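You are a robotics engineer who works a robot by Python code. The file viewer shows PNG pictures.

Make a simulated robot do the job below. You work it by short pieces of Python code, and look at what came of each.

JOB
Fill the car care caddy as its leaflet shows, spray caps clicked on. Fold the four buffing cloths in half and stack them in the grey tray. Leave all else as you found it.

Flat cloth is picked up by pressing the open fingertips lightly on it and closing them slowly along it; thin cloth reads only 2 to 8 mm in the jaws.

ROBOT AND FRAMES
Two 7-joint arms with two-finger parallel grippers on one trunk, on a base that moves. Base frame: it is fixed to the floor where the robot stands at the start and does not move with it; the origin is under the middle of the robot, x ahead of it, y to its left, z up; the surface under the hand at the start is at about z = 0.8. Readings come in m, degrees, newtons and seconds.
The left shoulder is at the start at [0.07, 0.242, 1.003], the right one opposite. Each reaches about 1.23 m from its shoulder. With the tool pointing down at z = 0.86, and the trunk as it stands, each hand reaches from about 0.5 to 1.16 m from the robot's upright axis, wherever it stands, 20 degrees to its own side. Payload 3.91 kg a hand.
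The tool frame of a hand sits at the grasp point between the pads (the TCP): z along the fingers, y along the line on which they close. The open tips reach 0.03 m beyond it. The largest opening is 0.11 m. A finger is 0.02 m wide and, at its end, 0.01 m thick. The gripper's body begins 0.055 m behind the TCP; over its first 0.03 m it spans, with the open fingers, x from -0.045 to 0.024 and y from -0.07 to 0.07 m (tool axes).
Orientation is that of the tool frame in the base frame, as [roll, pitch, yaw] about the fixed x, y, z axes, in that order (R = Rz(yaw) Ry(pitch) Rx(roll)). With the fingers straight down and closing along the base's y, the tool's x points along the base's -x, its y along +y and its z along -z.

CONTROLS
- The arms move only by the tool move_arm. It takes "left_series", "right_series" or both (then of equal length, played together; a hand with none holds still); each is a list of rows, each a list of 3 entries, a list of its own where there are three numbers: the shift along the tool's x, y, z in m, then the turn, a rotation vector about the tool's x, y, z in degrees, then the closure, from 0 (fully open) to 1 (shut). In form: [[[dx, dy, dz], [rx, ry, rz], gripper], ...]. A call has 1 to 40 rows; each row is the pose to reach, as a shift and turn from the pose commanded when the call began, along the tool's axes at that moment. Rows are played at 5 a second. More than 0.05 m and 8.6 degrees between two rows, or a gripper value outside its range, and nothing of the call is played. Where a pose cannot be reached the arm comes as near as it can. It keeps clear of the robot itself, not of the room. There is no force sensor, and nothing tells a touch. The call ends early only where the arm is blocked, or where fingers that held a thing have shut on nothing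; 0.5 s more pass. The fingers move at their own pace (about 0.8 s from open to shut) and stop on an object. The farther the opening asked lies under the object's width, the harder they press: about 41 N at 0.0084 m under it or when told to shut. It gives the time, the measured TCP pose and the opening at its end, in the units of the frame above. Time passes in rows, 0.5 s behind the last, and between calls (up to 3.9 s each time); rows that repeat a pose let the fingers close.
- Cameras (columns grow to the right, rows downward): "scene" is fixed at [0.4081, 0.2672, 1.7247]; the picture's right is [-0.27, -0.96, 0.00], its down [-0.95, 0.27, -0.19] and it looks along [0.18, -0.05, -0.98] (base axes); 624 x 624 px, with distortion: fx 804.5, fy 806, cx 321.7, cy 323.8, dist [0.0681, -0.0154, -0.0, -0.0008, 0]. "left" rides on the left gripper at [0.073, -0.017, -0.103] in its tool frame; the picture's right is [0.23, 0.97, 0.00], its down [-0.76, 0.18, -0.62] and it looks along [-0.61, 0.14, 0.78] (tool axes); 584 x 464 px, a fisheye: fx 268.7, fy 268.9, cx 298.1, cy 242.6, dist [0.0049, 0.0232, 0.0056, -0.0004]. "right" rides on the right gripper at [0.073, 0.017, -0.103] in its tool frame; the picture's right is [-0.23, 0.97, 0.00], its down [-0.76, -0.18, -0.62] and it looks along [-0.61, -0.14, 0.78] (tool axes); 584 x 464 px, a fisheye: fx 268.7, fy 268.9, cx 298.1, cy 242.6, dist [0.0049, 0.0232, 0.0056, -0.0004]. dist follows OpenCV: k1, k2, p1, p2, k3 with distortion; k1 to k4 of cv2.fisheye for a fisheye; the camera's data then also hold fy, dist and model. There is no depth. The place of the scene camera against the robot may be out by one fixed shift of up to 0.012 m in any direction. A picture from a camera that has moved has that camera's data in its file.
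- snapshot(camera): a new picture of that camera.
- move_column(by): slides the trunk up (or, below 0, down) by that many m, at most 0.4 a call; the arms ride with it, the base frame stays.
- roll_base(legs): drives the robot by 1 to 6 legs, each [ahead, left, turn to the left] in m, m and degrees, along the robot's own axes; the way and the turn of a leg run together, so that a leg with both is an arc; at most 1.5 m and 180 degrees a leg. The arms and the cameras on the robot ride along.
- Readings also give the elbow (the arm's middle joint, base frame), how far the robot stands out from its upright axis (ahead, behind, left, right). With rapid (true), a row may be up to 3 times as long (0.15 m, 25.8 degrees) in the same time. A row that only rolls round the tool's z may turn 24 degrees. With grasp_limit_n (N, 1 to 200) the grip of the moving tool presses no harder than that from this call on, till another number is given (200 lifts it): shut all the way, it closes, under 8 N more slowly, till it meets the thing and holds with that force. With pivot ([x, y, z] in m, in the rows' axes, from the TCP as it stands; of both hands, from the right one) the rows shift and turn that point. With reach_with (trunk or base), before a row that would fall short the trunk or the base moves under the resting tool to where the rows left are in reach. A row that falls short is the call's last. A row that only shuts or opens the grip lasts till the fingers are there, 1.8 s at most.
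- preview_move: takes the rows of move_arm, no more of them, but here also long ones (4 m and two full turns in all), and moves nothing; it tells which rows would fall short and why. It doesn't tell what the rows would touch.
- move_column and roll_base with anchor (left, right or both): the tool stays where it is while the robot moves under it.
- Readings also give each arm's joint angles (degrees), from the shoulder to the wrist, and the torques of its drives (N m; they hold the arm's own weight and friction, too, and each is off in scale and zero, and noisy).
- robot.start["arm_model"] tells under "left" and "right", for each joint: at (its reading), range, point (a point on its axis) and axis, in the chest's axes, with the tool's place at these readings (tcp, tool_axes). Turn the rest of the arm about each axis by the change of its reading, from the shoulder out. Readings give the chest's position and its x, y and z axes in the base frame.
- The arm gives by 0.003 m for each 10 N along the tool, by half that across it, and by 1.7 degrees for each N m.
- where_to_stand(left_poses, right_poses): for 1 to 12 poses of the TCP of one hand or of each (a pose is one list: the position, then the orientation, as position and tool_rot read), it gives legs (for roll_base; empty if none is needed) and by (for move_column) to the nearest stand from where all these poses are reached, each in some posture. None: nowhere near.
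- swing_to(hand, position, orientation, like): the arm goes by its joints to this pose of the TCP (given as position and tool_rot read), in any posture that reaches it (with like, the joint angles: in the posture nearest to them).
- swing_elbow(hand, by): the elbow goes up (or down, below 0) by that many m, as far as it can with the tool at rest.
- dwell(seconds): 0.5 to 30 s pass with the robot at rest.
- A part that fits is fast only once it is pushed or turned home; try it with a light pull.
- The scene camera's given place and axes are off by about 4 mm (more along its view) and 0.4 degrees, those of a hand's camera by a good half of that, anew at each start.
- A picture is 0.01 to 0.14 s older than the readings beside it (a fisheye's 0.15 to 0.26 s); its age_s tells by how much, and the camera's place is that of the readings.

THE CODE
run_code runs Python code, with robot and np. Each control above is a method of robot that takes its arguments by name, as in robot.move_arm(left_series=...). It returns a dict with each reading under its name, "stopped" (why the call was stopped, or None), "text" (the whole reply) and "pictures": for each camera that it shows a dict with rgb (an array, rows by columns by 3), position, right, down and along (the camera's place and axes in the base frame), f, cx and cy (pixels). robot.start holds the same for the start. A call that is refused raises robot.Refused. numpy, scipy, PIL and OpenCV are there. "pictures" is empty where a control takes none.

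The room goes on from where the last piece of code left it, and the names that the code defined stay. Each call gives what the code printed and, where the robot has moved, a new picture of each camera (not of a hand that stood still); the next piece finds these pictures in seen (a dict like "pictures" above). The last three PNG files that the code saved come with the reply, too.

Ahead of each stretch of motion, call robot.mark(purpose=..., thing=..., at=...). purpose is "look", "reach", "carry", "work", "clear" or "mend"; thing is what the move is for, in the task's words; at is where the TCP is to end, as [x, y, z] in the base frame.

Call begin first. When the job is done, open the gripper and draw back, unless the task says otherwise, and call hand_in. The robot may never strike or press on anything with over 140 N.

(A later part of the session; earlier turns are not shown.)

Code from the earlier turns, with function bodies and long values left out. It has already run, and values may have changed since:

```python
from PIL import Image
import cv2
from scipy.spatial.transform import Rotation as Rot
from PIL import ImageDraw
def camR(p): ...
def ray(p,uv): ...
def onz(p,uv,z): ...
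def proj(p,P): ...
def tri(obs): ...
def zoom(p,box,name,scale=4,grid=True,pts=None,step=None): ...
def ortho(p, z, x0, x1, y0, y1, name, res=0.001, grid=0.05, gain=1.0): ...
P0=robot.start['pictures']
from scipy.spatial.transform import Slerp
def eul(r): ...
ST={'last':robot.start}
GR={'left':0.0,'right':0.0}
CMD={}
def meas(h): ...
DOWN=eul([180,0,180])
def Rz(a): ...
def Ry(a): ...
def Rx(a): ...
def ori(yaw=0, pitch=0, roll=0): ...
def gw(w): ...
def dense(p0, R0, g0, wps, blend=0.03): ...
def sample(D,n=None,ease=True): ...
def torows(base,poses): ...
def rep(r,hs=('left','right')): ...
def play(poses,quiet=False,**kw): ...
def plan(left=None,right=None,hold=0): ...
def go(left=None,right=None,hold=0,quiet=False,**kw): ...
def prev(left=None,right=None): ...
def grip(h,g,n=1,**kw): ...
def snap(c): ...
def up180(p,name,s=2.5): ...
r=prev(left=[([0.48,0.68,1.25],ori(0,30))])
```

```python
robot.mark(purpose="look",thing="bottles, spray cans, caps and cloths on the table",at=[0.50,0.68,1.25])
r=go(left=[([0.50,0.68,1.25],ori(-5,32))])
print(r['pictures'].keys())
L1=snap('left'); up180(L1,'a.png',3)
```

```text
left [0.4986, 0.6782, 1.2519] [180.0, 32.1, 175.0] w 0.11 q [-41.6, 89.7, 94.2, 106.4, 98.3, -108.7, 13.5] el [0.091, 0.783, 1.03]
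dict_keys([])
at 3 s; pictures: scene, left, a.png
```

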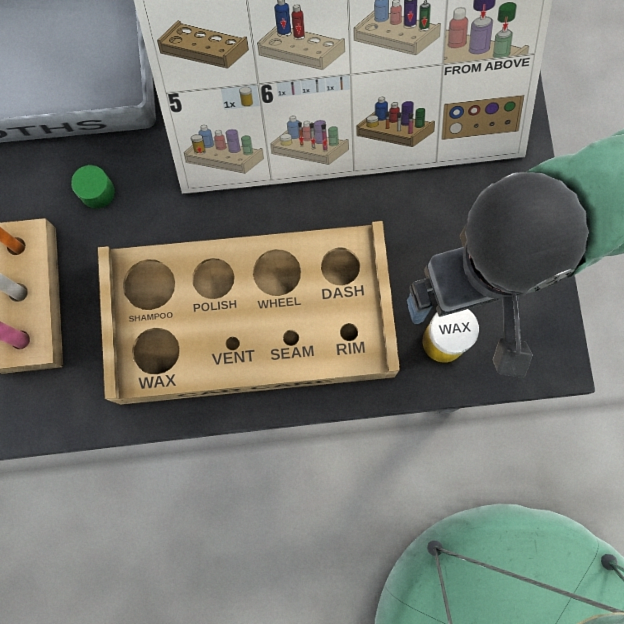

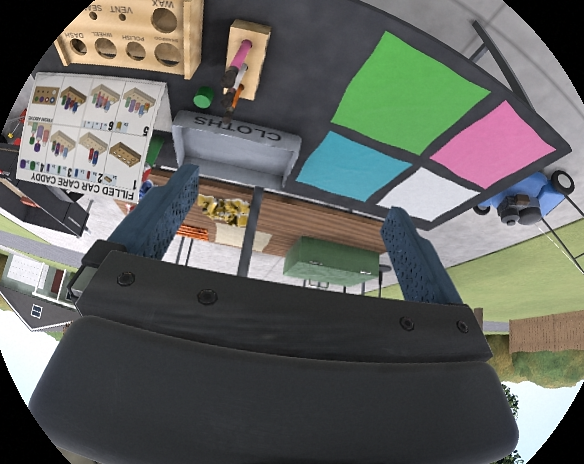

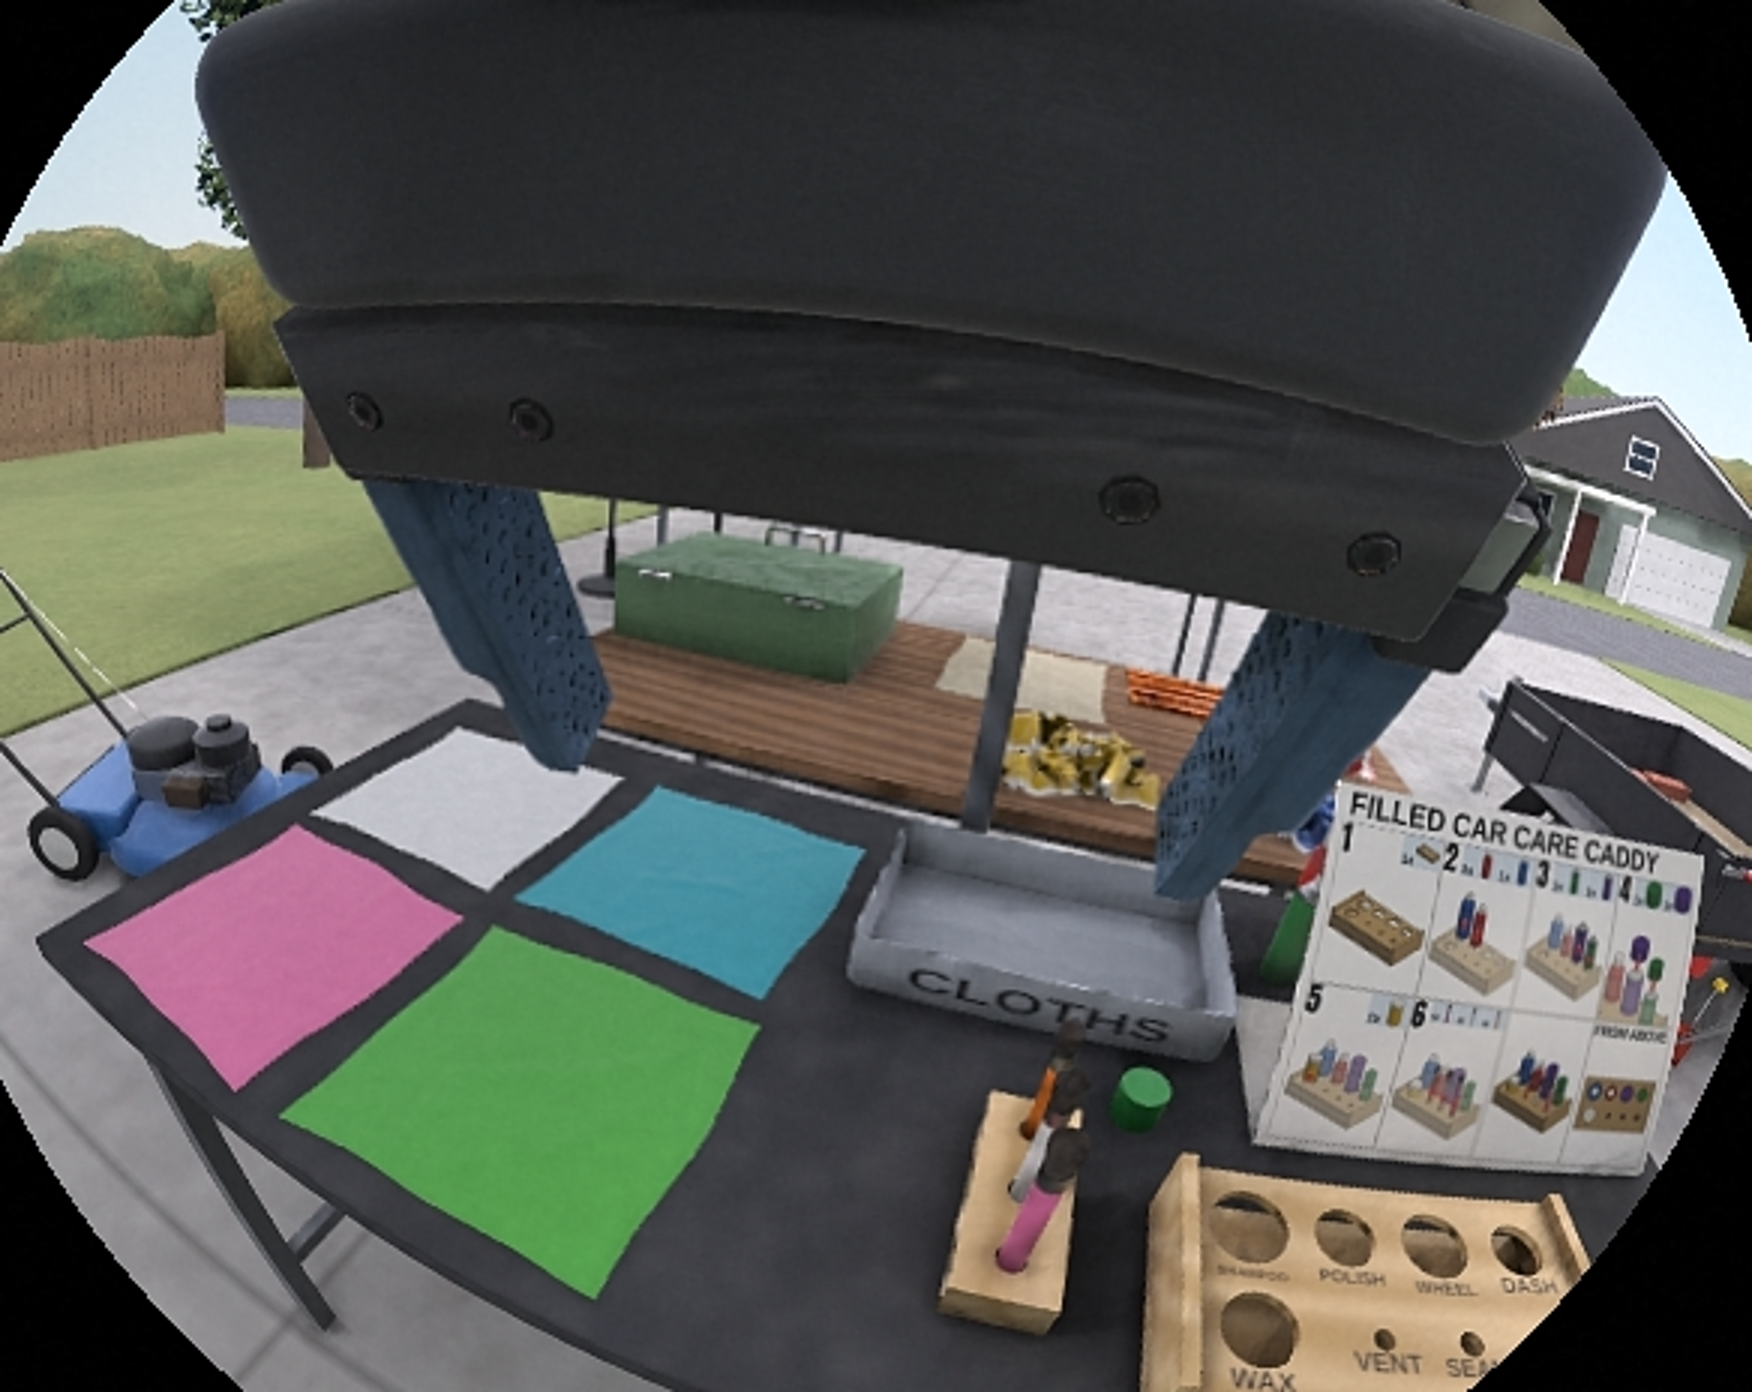

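```python
ortho(L1,0.8,0.4,1.5,-0.2,1.6,'a.png',res=0.0012,grid=0.1)
im=Image.fromarray(L1['rgb']).rotate(180).crop((390,230,584,410)).resize((194*8,180*8),Image.BICUBIC); im.save('b.png')
print({k:v for k,v in L1.items() if k!='rgb'})
```

```text
{'position': array([0.3816, 0.6721, 1.3008]), 'right': array([-0.107 ,  0.9872, -0.1179]), 'down': array([0.3295, 0.1471, 0.9326]), 'along': array([ 0.9381,  0.061 , -0.3411]), 'f': 268.7, 'cx': 298.1, 'cy': 242.6, 'fy': 268.9, 'dist': array([ 0.0049,  0.0232,  0.0056, -0.0004]), 'model': 'fisheye', 'age_s': 0.231}
at 3 s; pictures: a.png, b.png
```

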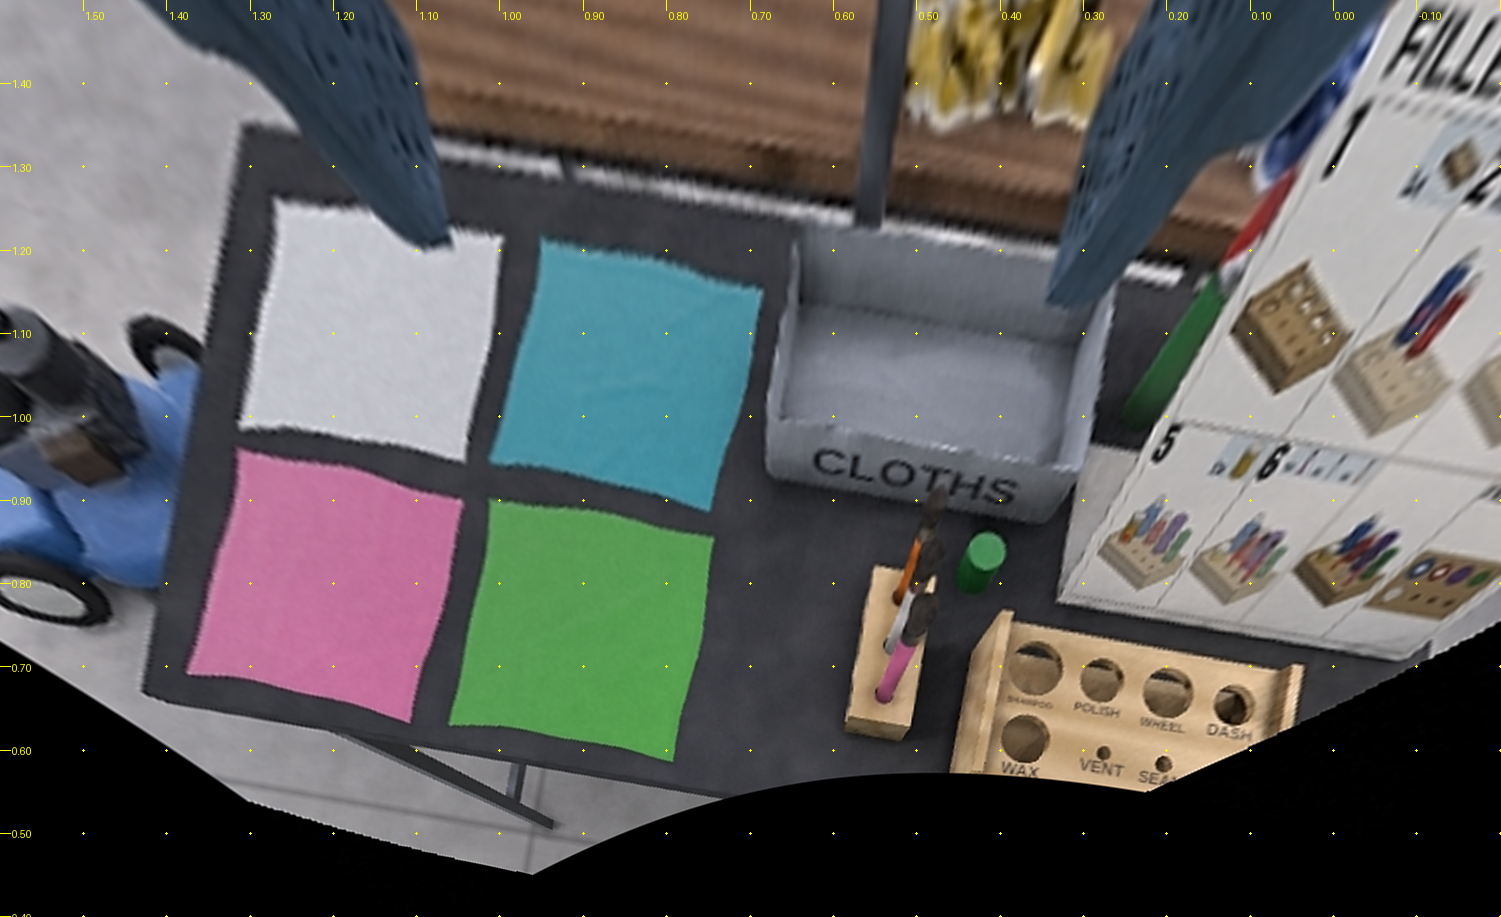

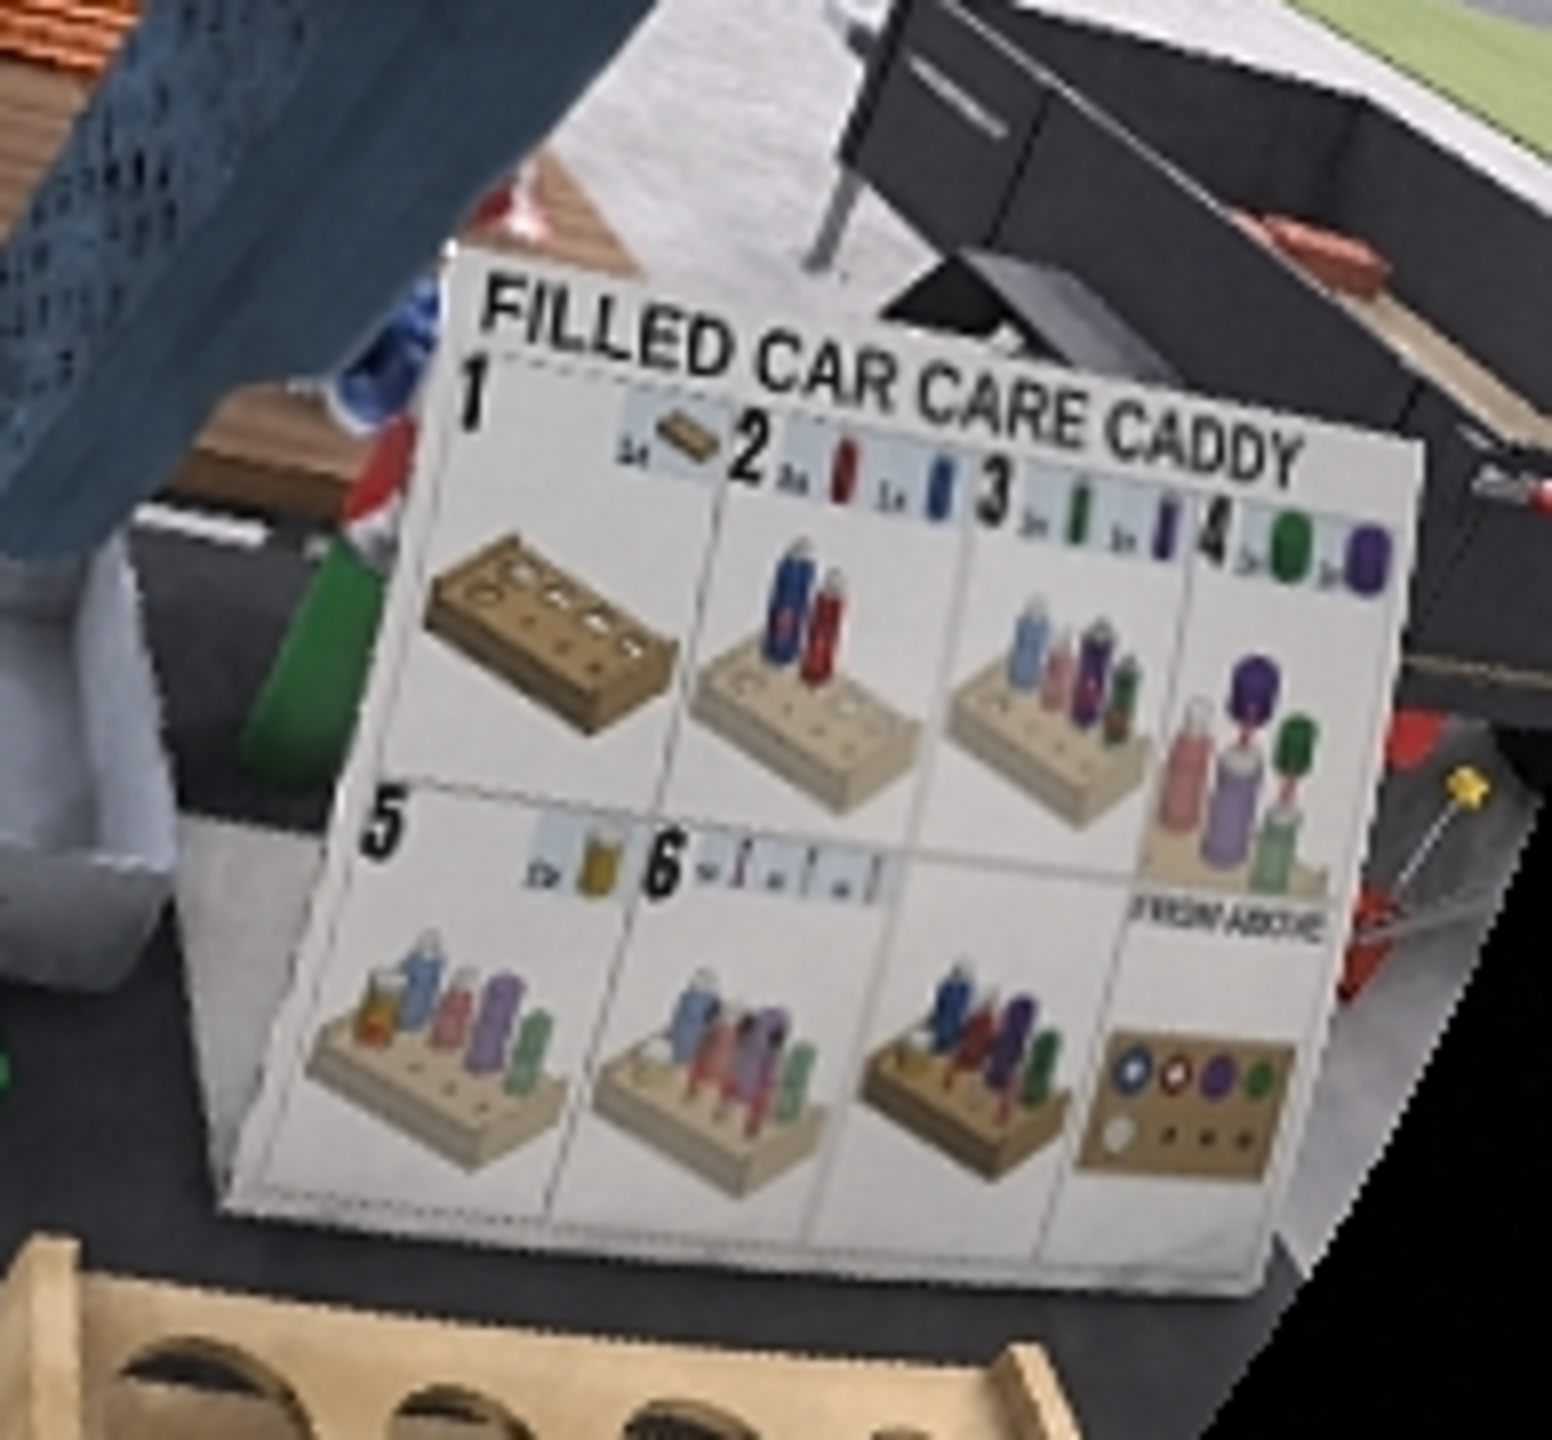

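```python
S0=P0['scene']
def Lb(x,y): return (583-(390+x/8-.44),463-(230+y/8-.44))
def Sa(x,y): return (x/2.5-.3,y/2.5-.3)
pairs={'bl':(Sa(455,484),Lb(218,1212)),'br':(Sa(1312,393),Lb(1262,1295)),'5':(Sa(439,257),Lb(382,822)),'6':(Sa(668,234),Lb(662,864)),'jar':(Sa(616,243),Lb(597,868)),'gcap':(Sa(1268,28),Lb(1297,742)),'c1':(Sa(570,170),Lb(592,737)),'wh':(Sa(1139,320),Lb(1119,1135))}
X=[]
for k,(a,b) in pairs.items():
    x,e=tri([(S0,a),(L1,b)]); X.append(x); print(k,x.round(3),e)
X=np.array(X); c=X.mean(0); n=np.linalg.svd(X-c)[2][2]; print(n)
def onplane(p,uv,c,n):
    d=ray(p,uv)[0]; o=np.array(p['position']); return o+d*((c-o)@n)/(d@n)
print('TL',onplane(L1,Lb(447,240),c,n),'TR',onplane(L1,Lb(1422,441),c,n))
print('foot',onz(L1,Lb(178,815),0.8),'green can',onz(L1,Lb(290,775),0.8))
```

```text
bl [0.772 0.338 0.807] [array([ 0., -0.]), array([0., 0.])]
br [ 0.701 -0.068  0.812] [array([0.9, 1.5]), array([0.4, 0.6])]
5 [0.829 0.312 0.917] [array([-0.6, -0.7]), array([-0.2, -0.3])]
6 [0.813 0.215 0.917] [array([-0.1, -0.2]), array([-0. , -0.1])]
jar [0.816 0.237 0.913] [array([0.3, 0.3]), array([0.1, 0.1])]
gcap [ 0.801 -0.038  0.976] [array([0.7, 1. ]), array([0.3, 0.3])]
c1 [0.835 0.248 0.949] [array([0., 0.]), array([0., 0.])]
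wh [0.742 0.014 0.857] [array([0.8, 1.1]), array([0.3, 0.5])]
[ 0.85919214 -0.15383243 -0.48797997]
TL [0.91650683 0.31626077 1.06829288] TR [ 0.84450572 -0.0873021   1.06874018]
foot [0.96671639 0.29350373 0.8       ] green can [0.99408174 0.23480848 0.8       ]
at 3 s; pictures: none, as the robot has not moved
```

```python
def sync():
    for h in ('left','right'): CMD[h]=meas(h)
robot.mark(purpose="reach",thing="bottles behind the leaflet",at=[0.98,0.03,1.22])
r=robot.move_column(by=0.2); rep(r); sync()
print(r['chest position'])
prev(right=[([0.70,0.06,1.22],ori(30)),([0.98,0.03,1.22],ori(81))])
```

```text
left [0.499, 0.6787, 1.4508] [180.0, 32.0, 175.1] w 0.11 q [-44.8, 89.5, 97.4, 106.6, 98.3, -108.7, 13.6] el [0.09, 0.784, 1.229]
right [0.5387, 0.0704, 1.1657] [-179.7, -0.3, -179.9] w 0.11 q [99.9, 24.1, -80.9, 121.3, -75.5, 96.4, -81.3] el [0.57, -0.43, 1.296]
[0.0085, 0.0053, 1.2023]
right hand would fall short: row 9, 10, 11, 12 (row 9: joint 7 at its end (1 is at the shoulder); short by 0.036 m and 7.0 degrees; another posture of the arm reaches the last pose; with reach_with the robot looks for a place from which the rows are in reach)
at 6 s; pictures: scene, right, left
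```

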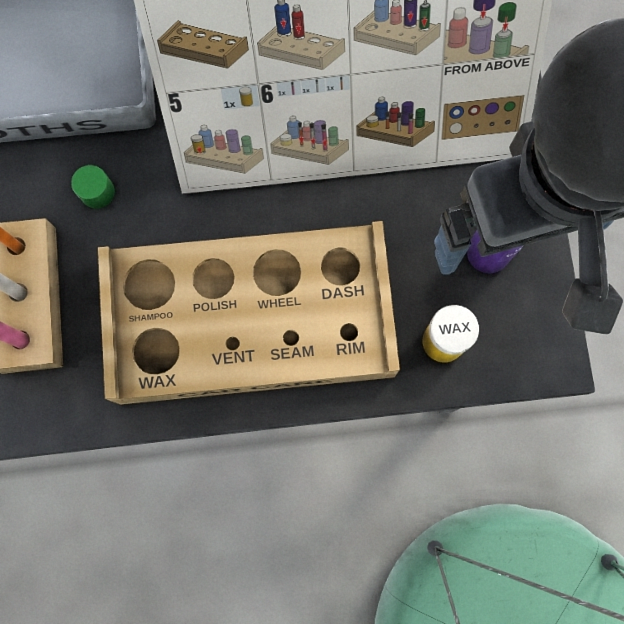

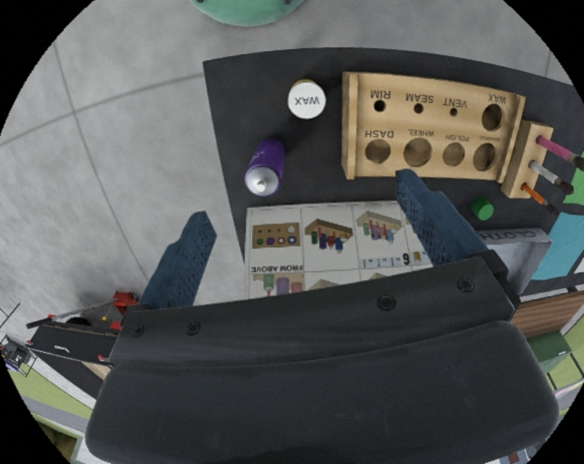

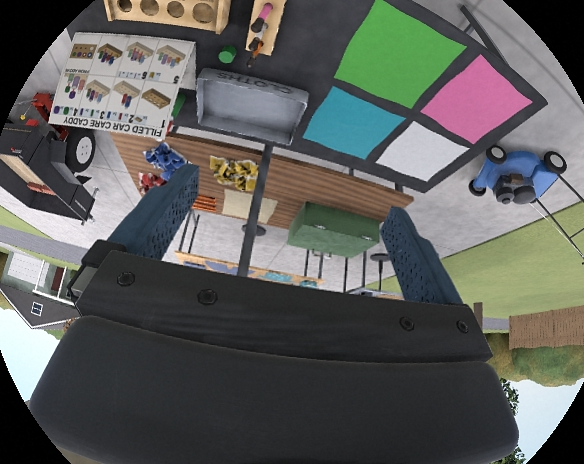

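```python
R2=seen['right']; L2=seen['left']; S2=seen['scene']
AM=robot.start['arm_model']
def fk(h,q,chest=None):
    m=AM[h]; R=np.eye(3); t=np.zeros(3); pts=[]
    for i in range(7):
        a=np.array(m['axis'][i]); a=a/np.linalg.norm(a); p=np.array(m['point'][i])
        pts.append(R@p+t)
        Ri=Rot.from_rotvec(a*np.radians(q[i]-m['at'][i])).as_matrix()
        t=R@(p-Ri@p)+t; R=R@Ri
    r=chest or ST['last']; C=np.array(r['chest axes']).T; c=np.array(r['chest position'])
    TA=np.array(m['tool_axes']).T
    return C@(R@np.array(m['tcp'])+t)+c, C@R@TA, np.array(pts)@C.T+c
for h in ('left','right'):
    p,R,pts=fk(h,ST['last'][h+'_joint angles']); print(p.round(4),Rot.from_matrix(R).as_euler('xyz',degrees=True).round(1)); print(pts.round(3))
W=[([0.72,0.11,1.21],ori(-40)),([1.0,0.16,1.21],ori(-99))]
r=prev(right=W)
if 'every row is in reach' in r['text']:
    robot.mark(purpose="reach",thing="bottles behind the leaflet",at=[1.0,0.16,1.21])
    go(right=W)
    R3=snap('right'); ortho(R3,0.8,0.6,1.3,-0.3,0.5,'a.png',res=0.0007)
```

```text
[0.4906 0.6744 1.4573] [179.7  32.4 174.9]
[[0.072 0.157 1.203]
 [0.072 0.244 1.203]
 [0.071 0.406 1.202]
 [0.091 0.785 1.229]
 [0.191 0.776 1.359]
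 [0.389 0.683 1.618]
 [0.418 0.68  1.571]]
[0.5328 0.0662 1.1705] [-1.8e+02  1.0e-01 -1.8e+02]
[[ 0.072 -0.154  1.203]
 [ 0.072 -0.241  1.203]
 [ 0.218 -0.307  1.229]
 [ 0.572 -0.429  1.296]
 [ 0.584 -0.267  1.323]
 [ 0.532  0.066  1.361]
 [ 0.533  0.066  1.306]]
every row is in reach
right [1.0012, 0.1584, 1.2133] [-179.9, -0.3, 81.0] w 0.11 q [103.3, -7.6, -91.2, 31.2, -80.4, 98.9, -41.5] el [0.587, -0.134, 1.323]
at 10 s; pictures: scene, right, a.png
```

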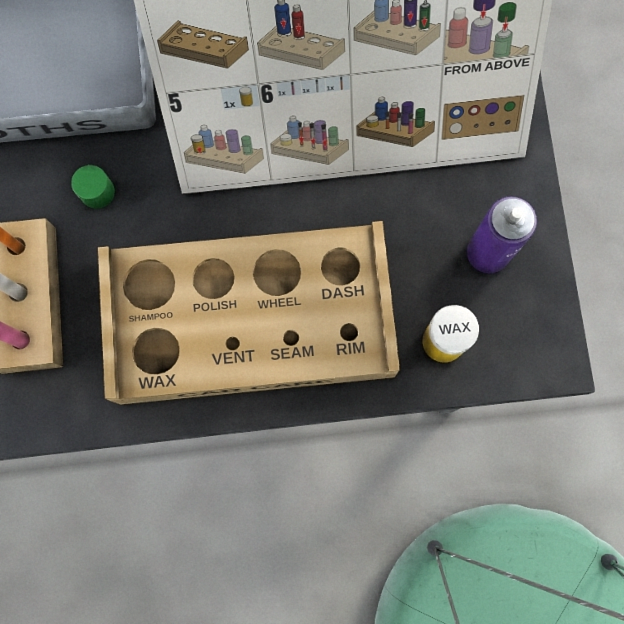

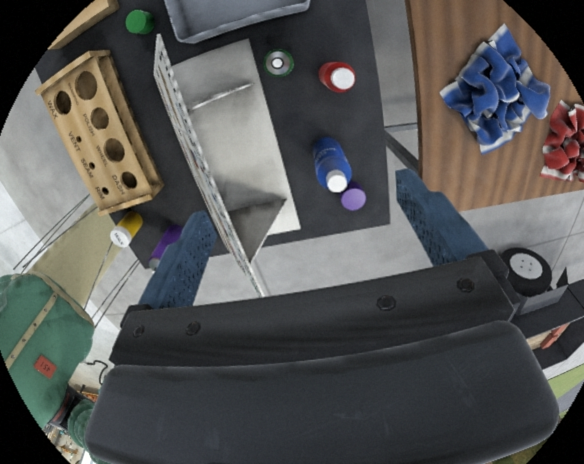

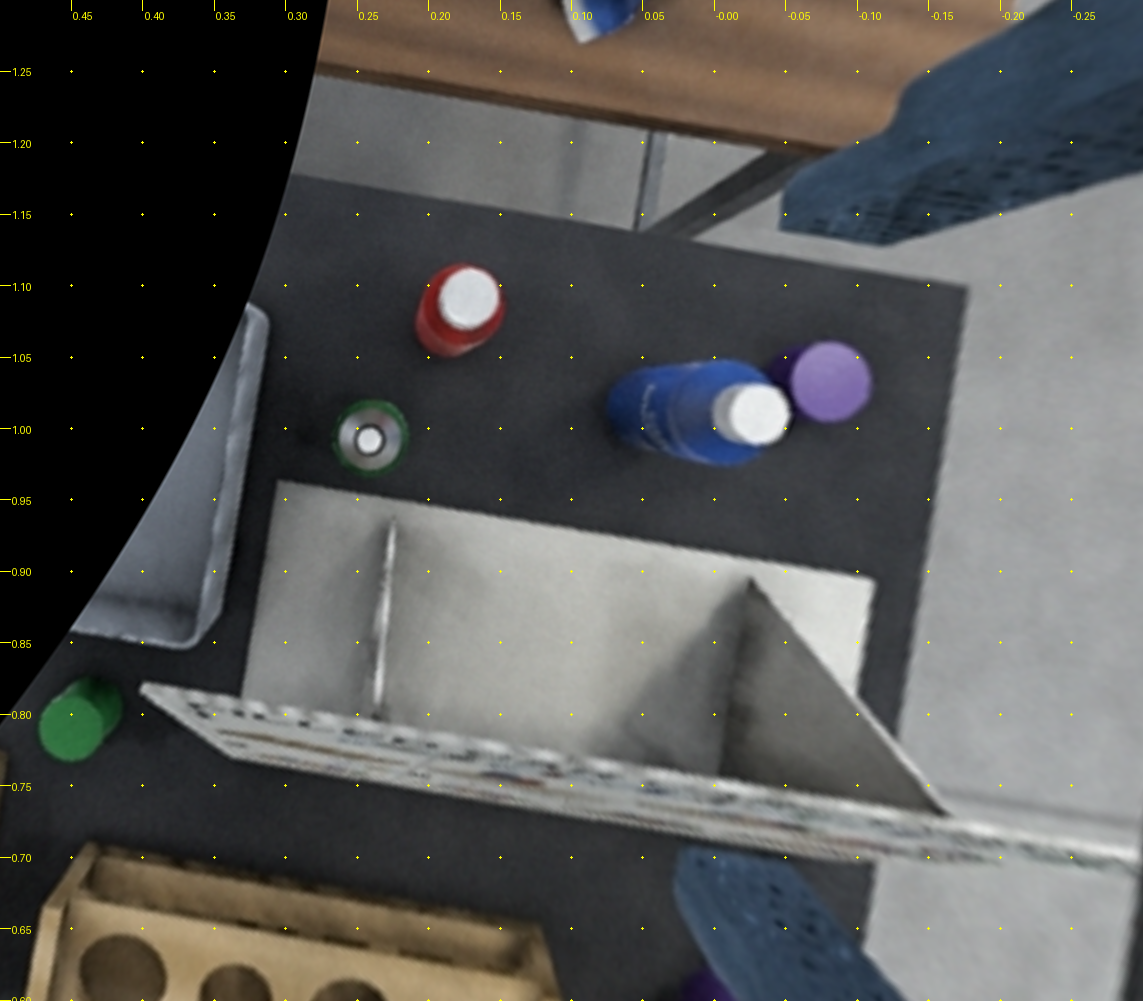

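```python
from scipy.optimize import least_squares
from scipy.ndimage import map_coordinates, gaussian_filter
S3=seen['scene']; R0=P0['right']; L0=P0['left']
def circ(c,r,n=48,a=None):
    a=np.linspace(0,2*np.pi,n,endpoint=False) if a is None else a
    return np.array(c)+r*np.stack([np.cos(a),np.sin(a),0*a],1)
def edges_along(p,uv,nr,k=3.0,minmag=4):
    img=p['rgb'].astype(float); s=np.arange(-k,k+.01,0.25)
    U=uv[:,None,:]+s[None,:,None]*nr[:,None,:]
    tn=np.stack([-nr[:,1],nr[:,0]],1)
    prof=0
    for o in (-0.7,0,0.7):
        V=U+o*tn[:,None,:]
        prof=prof+np.stack([map_coordinates(img[...,c],[V[...,1],V[...,0]],order=1,mode='nearest') for c in range(3)],-1)/3
    from scipy.ndimage import gaussian_filter1d
    g=np.linalg.norm(gaussian_filter1d(prof,2.2,axis=1,order=1,mode='nearest'),axis=2)*4
    i=g.argmax(1); ok=(i>0)&(i<len(s)-1)&(g.max(1)>minmag)
    i=np.clip(i,1,len(s)-2); r=np.arange(len(i))
    a,b,c=g[r,i-1],g[r,i],g[r,i+1]; d=0.5*(a-c)/np.minimum(a-2*b+c,-1e-9)
    off=s[i]+np.clip(d,-1,1)*0.25
    return uv+off[:,None]*nr,ok
def circ_edges(p,c,r,k=3.0,n=48,arc=None):
    a=np.linspace(0,2*np.pi,n,endpoint=False) if arc is None else np.radians(np.linspace(arc[0],arc[1],n))
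    uv=proj(p,circ(c,r,a=a)); t=proj(p,circ(c,r,a=a+1e-3))-uv; t/=np.linalg.norm(t,axis=1)[:,None]
    nr=np.stack([t[:,1],-t[:,0]],1)
    e,ok=edges_along(p,uv,nr,k)
    return e[ok]
def circ_res(p,e,c,r):
    X=onz(p,e,c[2]); d=X[:,:2]-c[:2]; a=np.arctan2(d[:,1],d[:,0])
    uv=proj(p,circ(c,r,a=a)); t=proj(p,circ(c,r,a=a+1e-3))-uv; t/=np.linalg.norm(t,axis=1)[:,None]
    return (e-uv)[:,0]*t[:,1]-(e-uv)[:,1]*t[:,0]
def fit1(p,c,r,ks=(4,2.5,1.5),arc=None,fixr=False):
    c=np.array(c,float)
    for k in ks:
        e=circ_edges(p,c,r,k,arc=arc)
        if fixr:
            s=least_squares(lambda x:circ_res(p,e,np.array([x[0],x[1],c[2]]),r),[c[0],c[1]],loss='cauchy',f_scale=0.4,x_scale=1e-3)
        else:
            s=least_squares(lambda x:circ_res(p,e,np.array([x[0],x[1],c[2]]),x[2]),[c[0],c[1],r],loss='cauchy',f_scale=0.4,x_scale=1e-3); r=s.x[2]
        c[:2]=s.x[:2]
    return c,r,e,float(np.median(np.abs(s.fun)))
HZ=0.855
H0={'shampoo':((373,710),.0275),'polish':((534,695),.023),'wheel':((692,681),.026),'dash':((851,666),.021),'wax':((390,877),.025),'vent':((582,858),.0075),'seam':((727,844),.0085),'rim':((872,830),.01)}
HO={};OBS=[]
for k,(uv,r0) in H0.items():
    c,r_,e,m=fit1(S3,onz(S3,Sa(*uv),HZ),r0); HO[k]=(c,r_); print(k,c.round(4),round(r_*2,4),len(e),round(m,2))
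for nm,p in (('R0',R0),('R2',R2),('R3',R3),('L1',L1),('L0',L0)):
    print(nm)
    for k in HO:
        try:
            c,r_,e,m=fit1(p,*HO[k]); print('  ',k,((c-HO[k][0])*1000).round(1),round(r_*2,4),len(e),round(m,2))
        except Exception as ex: print('  ',k,'fail')
zoom(R3,(230,20,400,230),'a.png',7)
zoom(R2,(230,60,584,230),'b.png',5)
```

```text
shampoo [0.6609 0.395  0.855 ] 0.057 47 0.16
polish [0.6486 0.3251 0.855 ] 0.0463 48 0.1
wheel [0.6361 0.2554 0.855 ] 0.0531 48 0.08
dash [0.6236 0.1856 0.855 ] 0.0431 48 0.14
wax [0.5867 0.4052 0.855 ] 0.0509 48 0.14
vent [0.572  0.3229 0.855 ] 0.0148 48 0.05
seam [0.5607 0.2598 0.855 ] 0.017 48 0.13
rim [0.5497 0.1968 0.855 ] 0.0195 48 0.04
R0
   shampoo [4.3 0.2 0. ] 0.0571 48 0.09
   polish [ 4.1 -0.4  0. ] 0.0465 48 0.07
   wheel [ 4.1 -1.3  0. ] 0.0535 38 0.07
   dash [-0.6  0.6  0. ] 0.0504 34 0.47
   wax [3.8 0.2 0. ] 0.0504 36 0.16
   vent [ 3.2 -0.5  0. ] 0.0147 48 0.03
   seam [ 3.2 -1.1  0. ] 0.0175 48 0.06
   rim [ 2.9 -2.1  0. ] 0.0199 48 0.05
R2
   shampoo [ 4.3 -2.2  0. ] 0.0566 48 0.11
   polish [ 3.8 -2.4  0. ] 0.0462 48 0.06
   wheel [ 3.9 -3.4  0. ] 0.0534 48 0.08
   dash [ 3.7 -4.1  0. ] 0.0433 48 0.08
   wax [ 3.4 -2.6  0. ] 0.0492 48 0.3
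   vent [ 3.1 -2.3  0. ] 0.0139 48 0.04
   seam [ 3.1 -3.1  0. ] 0.0164 48 0.03
   rim [ 2.6 -4.   0. ] 0.0186 48 0.05
R3
   shampoo [-2.8  0.6  0. ] 0.0576 48 0.09
   polish [-3.5 -0.7  0. ] 0.0465 48 0.09
   wheel [-3.8 -2.1  0. ] 0.0532 48 0.11
   dash [-1.7 -3.3  0. ] 0.0386 48 0.3
   wax [-5.4  1.6  0. ] 0.051 48 0.12
   vent [-6.2 -0.4  0. ] 0.0134 48 0.04
   seam [-6.7 -2.   0. ] 0.0158 48 0.03
   rim [-7.6 -3.6  0. ] 0.018 48 0.06
L1
   shampoo [ 2.6 -3.   0. ] 0.0576 46 0.09
   polish [ 2.1 -3.7  0. ] 0.0464 48 0.08
   wheel [ 1.2 -4.7  0. ] 0.0536 48 0.07
   dash [ 0.7 -5.8  0. ] 0.0437 48 0.06
   wax [ 1.7 -2.1  0. ] 0.0517 48 0.08
   vent [ 1.1 -3.4  0. ] 0.0146 48 0.06
   seam [ 0.5 -4.4  0. ] 0.0174 48 0.07
   rim [-401.9 -174.5    0. ] 0.9042 7 0.18
L0
numpy/_core/fromnumeric.py:3860: RuntimeWarning: Mean of empty slice.
  return _methods._mean(a, axis=axis, dtype=dtype,
numpy/_core/_methods.py:144: RuntimeWarning: invalid value encountered in scalar divide
  ret = ret.dtype.type(ret / rcount)
   shampoo [0. 0. 0.] 0.057 0 nan
   polish [ 6.4 -1.3  0. ] 0.0459 24 0.33
   wheel [ 2.4 -6.4  0. ] 0.0526 33 0.1
   dash [ 2.7 -7.   0. ] 0.0437 48 0.04
   wax [0.  0.6 0. ] 0.045 44 0.38
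   vent [ 2.1 -4.7  0. ] 0.0139 48 0.09
   seam [ 1.9 -5.2  0. ] 0.0172 48 0.07
   rim [ 1.1 -6.5  0. ] 0.0197 48 0.04
at 10 s; pictures: a.png, b.png
```

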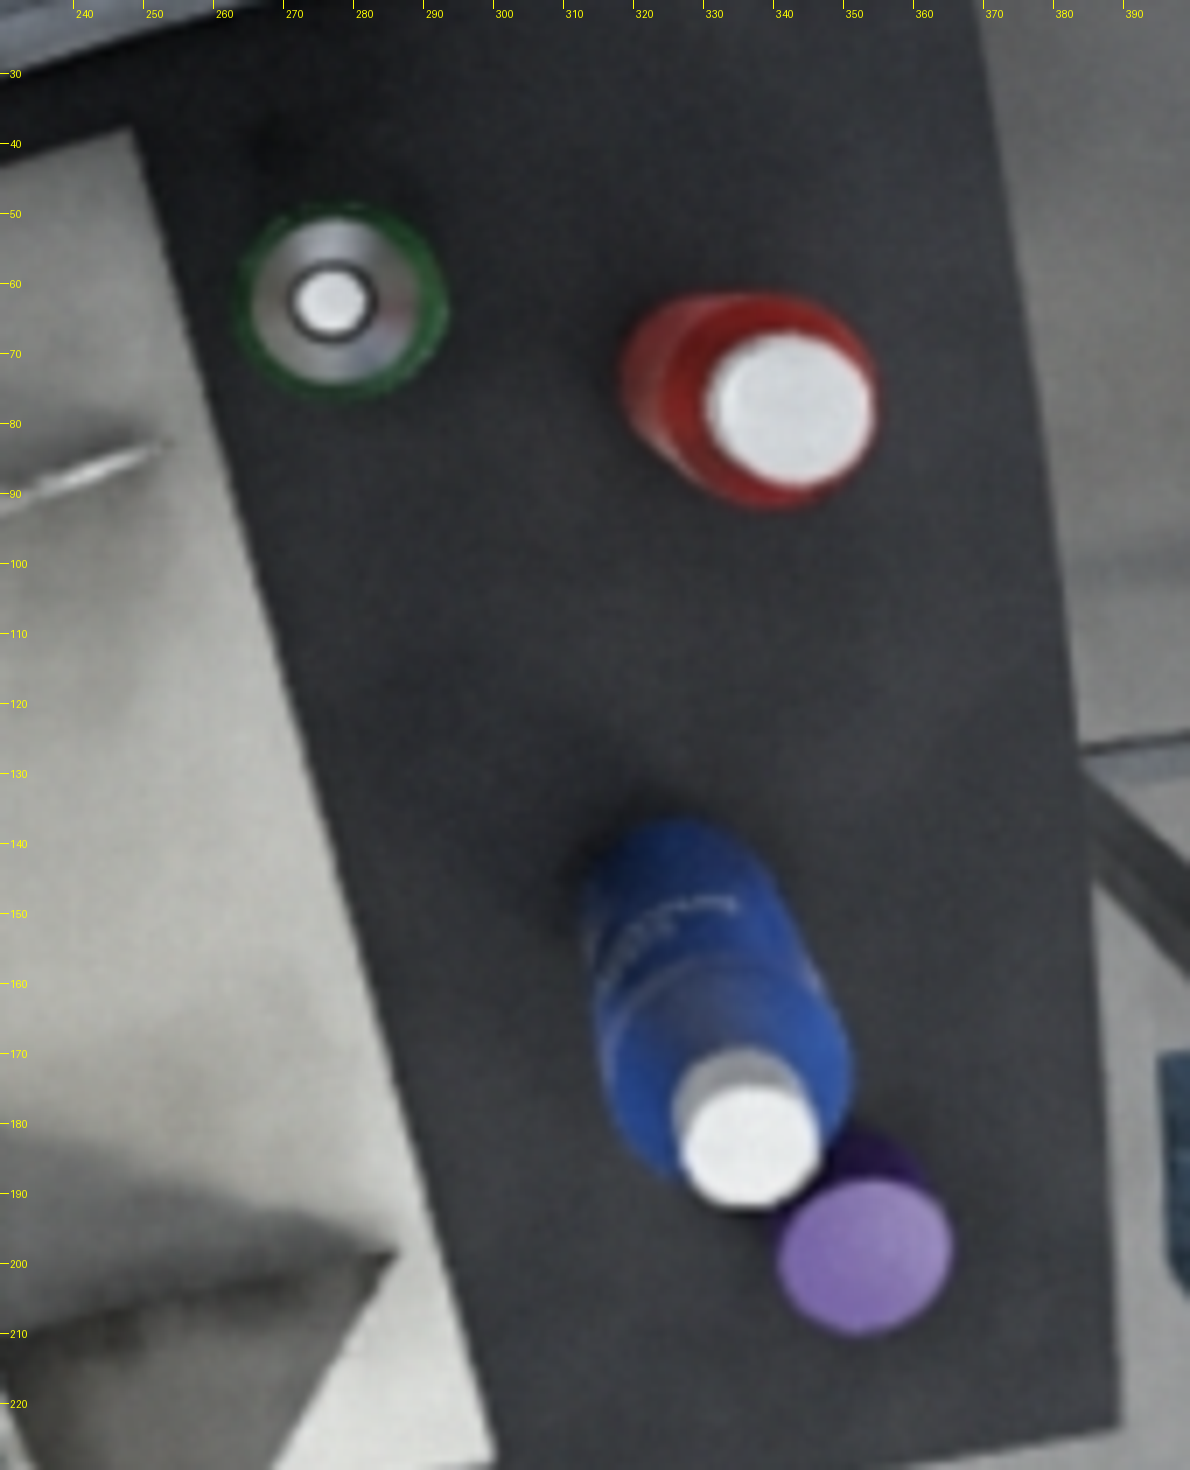

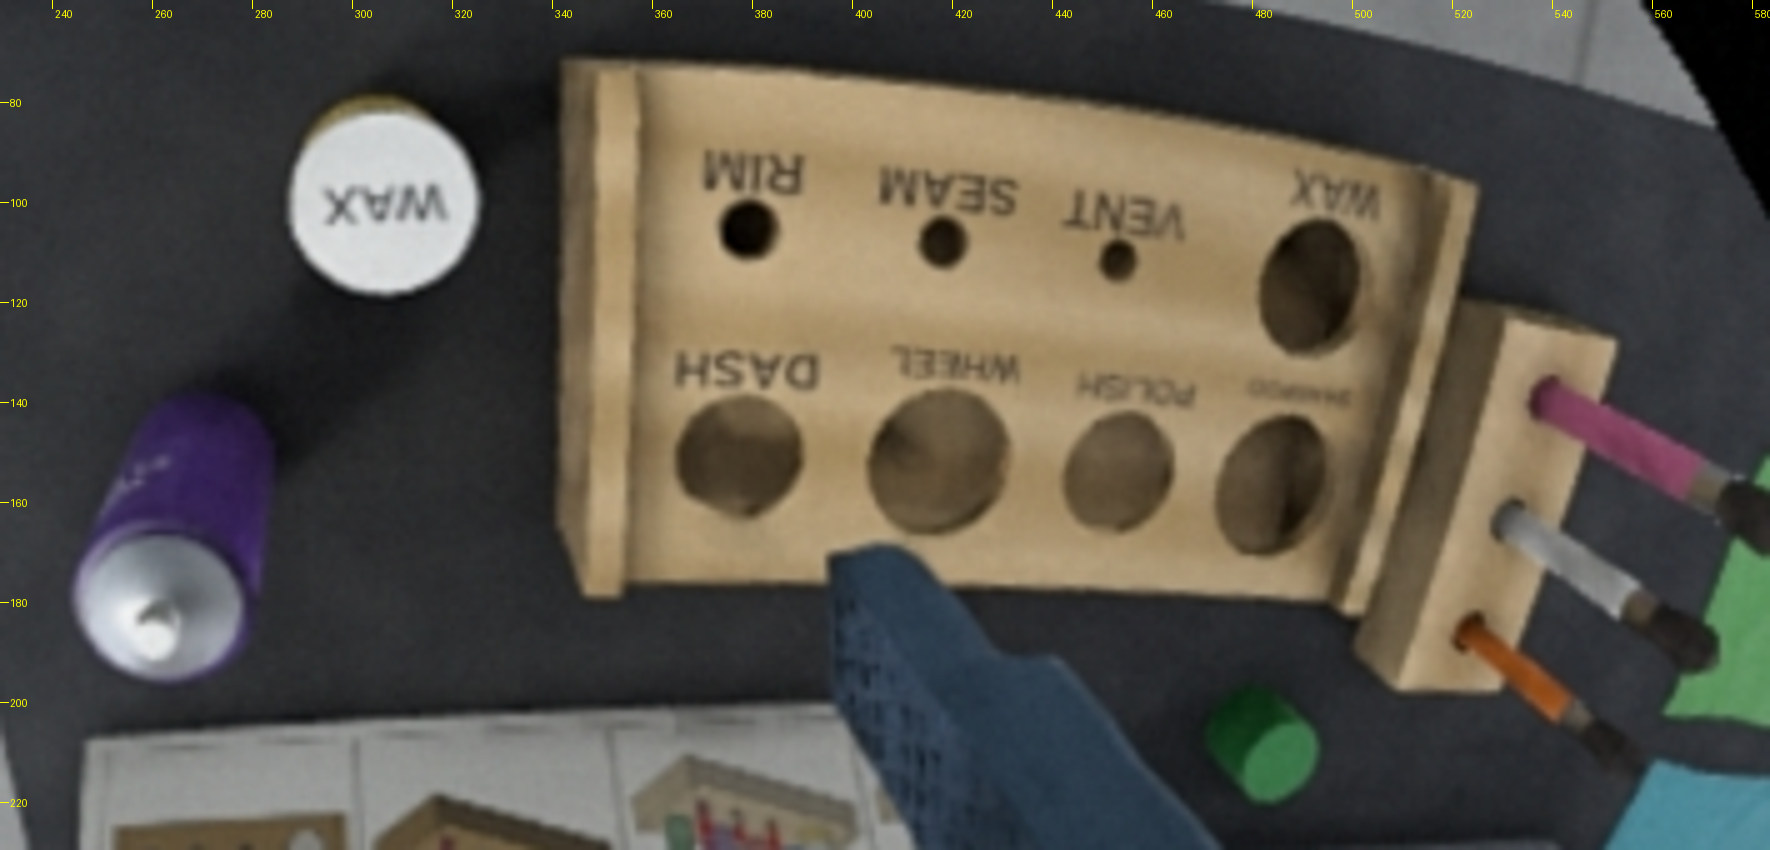

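```python
import warnings; warnings.filterwarnings('ignore')
def corr(p,x):
    # x: shift (m) and rotation vector (rad) in the camera's own axes
    Rm=camR(p); u,_,vt=np.linalg.svd(Rm); Rm=u@vt
    q=dict(p); q['position']=np.array(p['position'])+Rm.T@x[:3]
    Rn=(Rm.T@Rot.from_rotvec(x[3:6]).as_matrix()).T
    q['right'],q['down'],q['along']=Rn
    return q
PICS={'S3':('scene',S3),'R0':('right',R0),'R2':('right',R2),'R3':('right',R3),'L0':('left',L0),'L1':('left',L1),'L2':('left',L2)}
CIR={k:[HO[k][0].copy(),HO[k][1],'top'] for k in HO}
EO=[]
def addobs(pn,k,c=None,r=None,arc=None,ks=(4,2.5,1.5),use=None):
    p=PICS[pn][1]; c=CIR[k][0] if c is None else c; r=CIR[k][1] if r is None else r
    c2,r2,e,m=fit1(use or p,c,r,arc=arc,ks=ks)
    good=len(e)>25 and m<0.2 and abs(r2-r)<0.0016
    print(pn,k,c2.round(4),round(2*r2,4),len(e),round(m,2),'OK' if good else 'rejected')
    if good: EO.append((pn,k,e[::2]))
    return c2,r2
for pn in PICS:
    for k in HO:
        if (pn,k) in (('R0','dash'),('L1','rim'),('L0','shampoo'),('L0','wax'),('L0','polish')): continue
        try: addobs(pn,k)
        except Exception as ex: print(pn,k,'fail')
c,r_,e,m=fit1(S3,onz(S3,Sa(1137,820),0.88),0.0245); CIR['waxlid']=[c,r_,None]
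for pn in ('S3','R0','R2'): addobs(pn,'waxlid')
X,e=tri([(S3,Sa(225,455)),(R2,(485.5,209.5))]); print(X,e)
c,r_,e,m=fit1(S3,X,0.019); CIR['gcap']=[c,r_,None]
for pn in ('S3','R2','R3','L1','L2','R0'): addobs(pn,'gcap',ks=(2.5,1.5,1.2))
```

```text
S3 shampoo [0.6609 0.395  0.855 ] 0.057 47 0.16 OK
S3 polish [0.6486 0.3251 0.855 ] 0.0463 48 0.1 OK
S3 wheel [0.6361 0.2554 0.855 ] 0.0531 48 0.08 OK
S3 dash [0.6236 0.1856 0.855 ] 0.0431 48 0.14 OK
S3 wax [0.5867 0.4052 0.855 ] 0.0509 48 0.14 OK
S3 vent [0.572  0.3229 0.855 ] 0.0148 48 0.05 OK
S3 seam [0.5607 0.2598 0.855 ] 0.017 48 0.13 OK
S3 rim [0.5497 0.1968 0.855 ] 0.0195 48 0.04 OK
R0 shampoo [0.6652 0.3952 0.855 ] 0.0571 48 0.09 OK
R0 polish [0.6526 0.3247 0.855 ] 0.0465 48 0.07 OK
R0 wheel [0.6402 0.2541 0.855 ] 0.0535 38 0.07 OK
R0 wax [0.5905 0.4054 0.855 ] 0.0504 36 0.16 OK
R0 vent [0.5753 0.3224 0.855 ] 0.0147 48 0.03 OK
R0 seam [0.5639 0.2587 0.855 ] 0.0175 48 0.06 OK
R0 rim [0.5526 0.1947 0.855 ] 0.0199 48 0.05 OK
R2 shampoo [0.6652 0.3928 0.855 ] 0.0566 48 0.11 OK
R2 polish [0.6524 0.3228 0.855 ] 0.0462 48 0.06 OK
R2 wheel [0.64  0.252 0.855] 0.0534 48 0.08 OK
R2 dash [0.6273 0.1815 0.855 ] 0.0433 48 0.08 OK
R2 wax [0.5901 0.4026 0.855 ] 0.0492 48 0.3 rejected
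R2 vent [0.5752 0.3205 0.855 ] 0.0139 48 0.04 OK
R2 seam [0.5638 0.2567 0.855 ] 0.0164 48 0.03 OK
R2 rim [0.5522 0.1928 0.855 ] 0.0186 48 0.05 OK
R3 shampoo [0.6581 0.3957 0.855 ] 0.0576 48 0.09 OK
R3 polish [0.6451 0.3244 0.855 ] 0.0465 48 0.09 OK
R3 wheel [0.6323 0.2533 0.855 ] 0.0532 48 0.11 OK
R3 dash [0.6219 0.1823 0.855 ] 0.0386 48 0.3 rejected
R3 wax [0.5813 0.4068 0.855 ] 0.051 48 0.12 OK
R3 vent [0.5658 0.3224 0.855 ] 0.0134 48 0.04 OK
R3 seam [0.554  0.2579 0.855 ] 0.0158 48 0.03 OK
R3 rim [0.542  0.1932 0.855 ] 0.018 48 0.06 OK
L0 wheel [0.6385 0.249  0.855 ] 0.0526 33 0.1 OK
L0 dash [0.6263 0.1786 0.855 ] 0.0437 48 0.04 OK
L0 vent [0.5742 0.3182 0.855 ] 0.0139 48 0.09 OK
L0 seam [0.5626 0.2546 0.855 ] 0.0172 48 0.07 OK
L0 rim [0.5508 0.1904 0.855 ] 0.0197 48 0.04 OK
L1 shampoo [0.6635 0.392  0.855 ] 0.0576 46 0.09 OK
L1 polish [0.6507 0.3215 0.855 ] 0.0464 48 0.08 OK
L1 wheel [0.6373 0.2506 0.855 ] 0.0536 48 0.07 OK
L1 dash [0.6243 0.1798 0.855 ] 0.0437 48 0.06 OK
L1 wax [0.5884 0.4031 0.855 ] 0.0517 48 0.08 OK
L1 vent [0.5732 0.3194 0.855 ] 0.0146 48 0.06 OK
L1 seam [0.5612 0.2554 0.855 ] 0.0174 48 0.07 OK
L2 shampoo [0.664  0.3943 0.855 ] 0.057 45 0.15 OK
L2 polish [0.6509 0.3232 0.855 ] 0.0467 48 0.07 OK
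L2 wheel [0.6377 0.2527 0.855 ] 0.0536 42 0.08 OK
L2 dash [0.624  0.1821 0.855 ] 0.0447 41 0.13 OK
L2 wax [0.5875 0.409  0.855 ] 0.0392 36 0.41 rejected
L2 vent [ 2.887  -0.1414  0.855 ] 4.7188 14 0.3 rejected
L2 seam [0.5598 0.2582 0.855 ] 0.0139 36 0.34 rejected
L2 rim [0.537 0.238 0.855] 0.0908 32 0.57 rejected
S3 waxlid [0.5182 0.0901 0.88  ] 0.0529 48 0.3 rejected
R0 waxlid [0.521  0.0863 0.88  ] 0.054 48 0.31 rejected
R2 waxlid [0.5212 0.0847 0.88  ] 0.0529 48 0.13 OK
[0.80598082 0.43571163 0.8281831 ] [array([ 0. , -0.2]), array([ 0. , -0.1])]
S3 gcap [0.8062 0.4368 0.8282] 0.0413 48 0.11 OK
R2 gcap [0.8135 0.4377 0.8282] 0.0421 48 0.06 OK
R3 gcap [0.8034 0.4384 0.8282] 0.0427 48 0.08 OK
L1 gcap [0.8134 0.4306 0.8282] 0.042 48 0.05 OK
L2 gcap [0.8123 0.4328 0.8282] 0.042 48 0.08 OK
R0 gcap [0.8166 0.4427 0.8282] 0.0424 48 0.04 OK
at 10 s; pictures: none, as the robot has not moved
```

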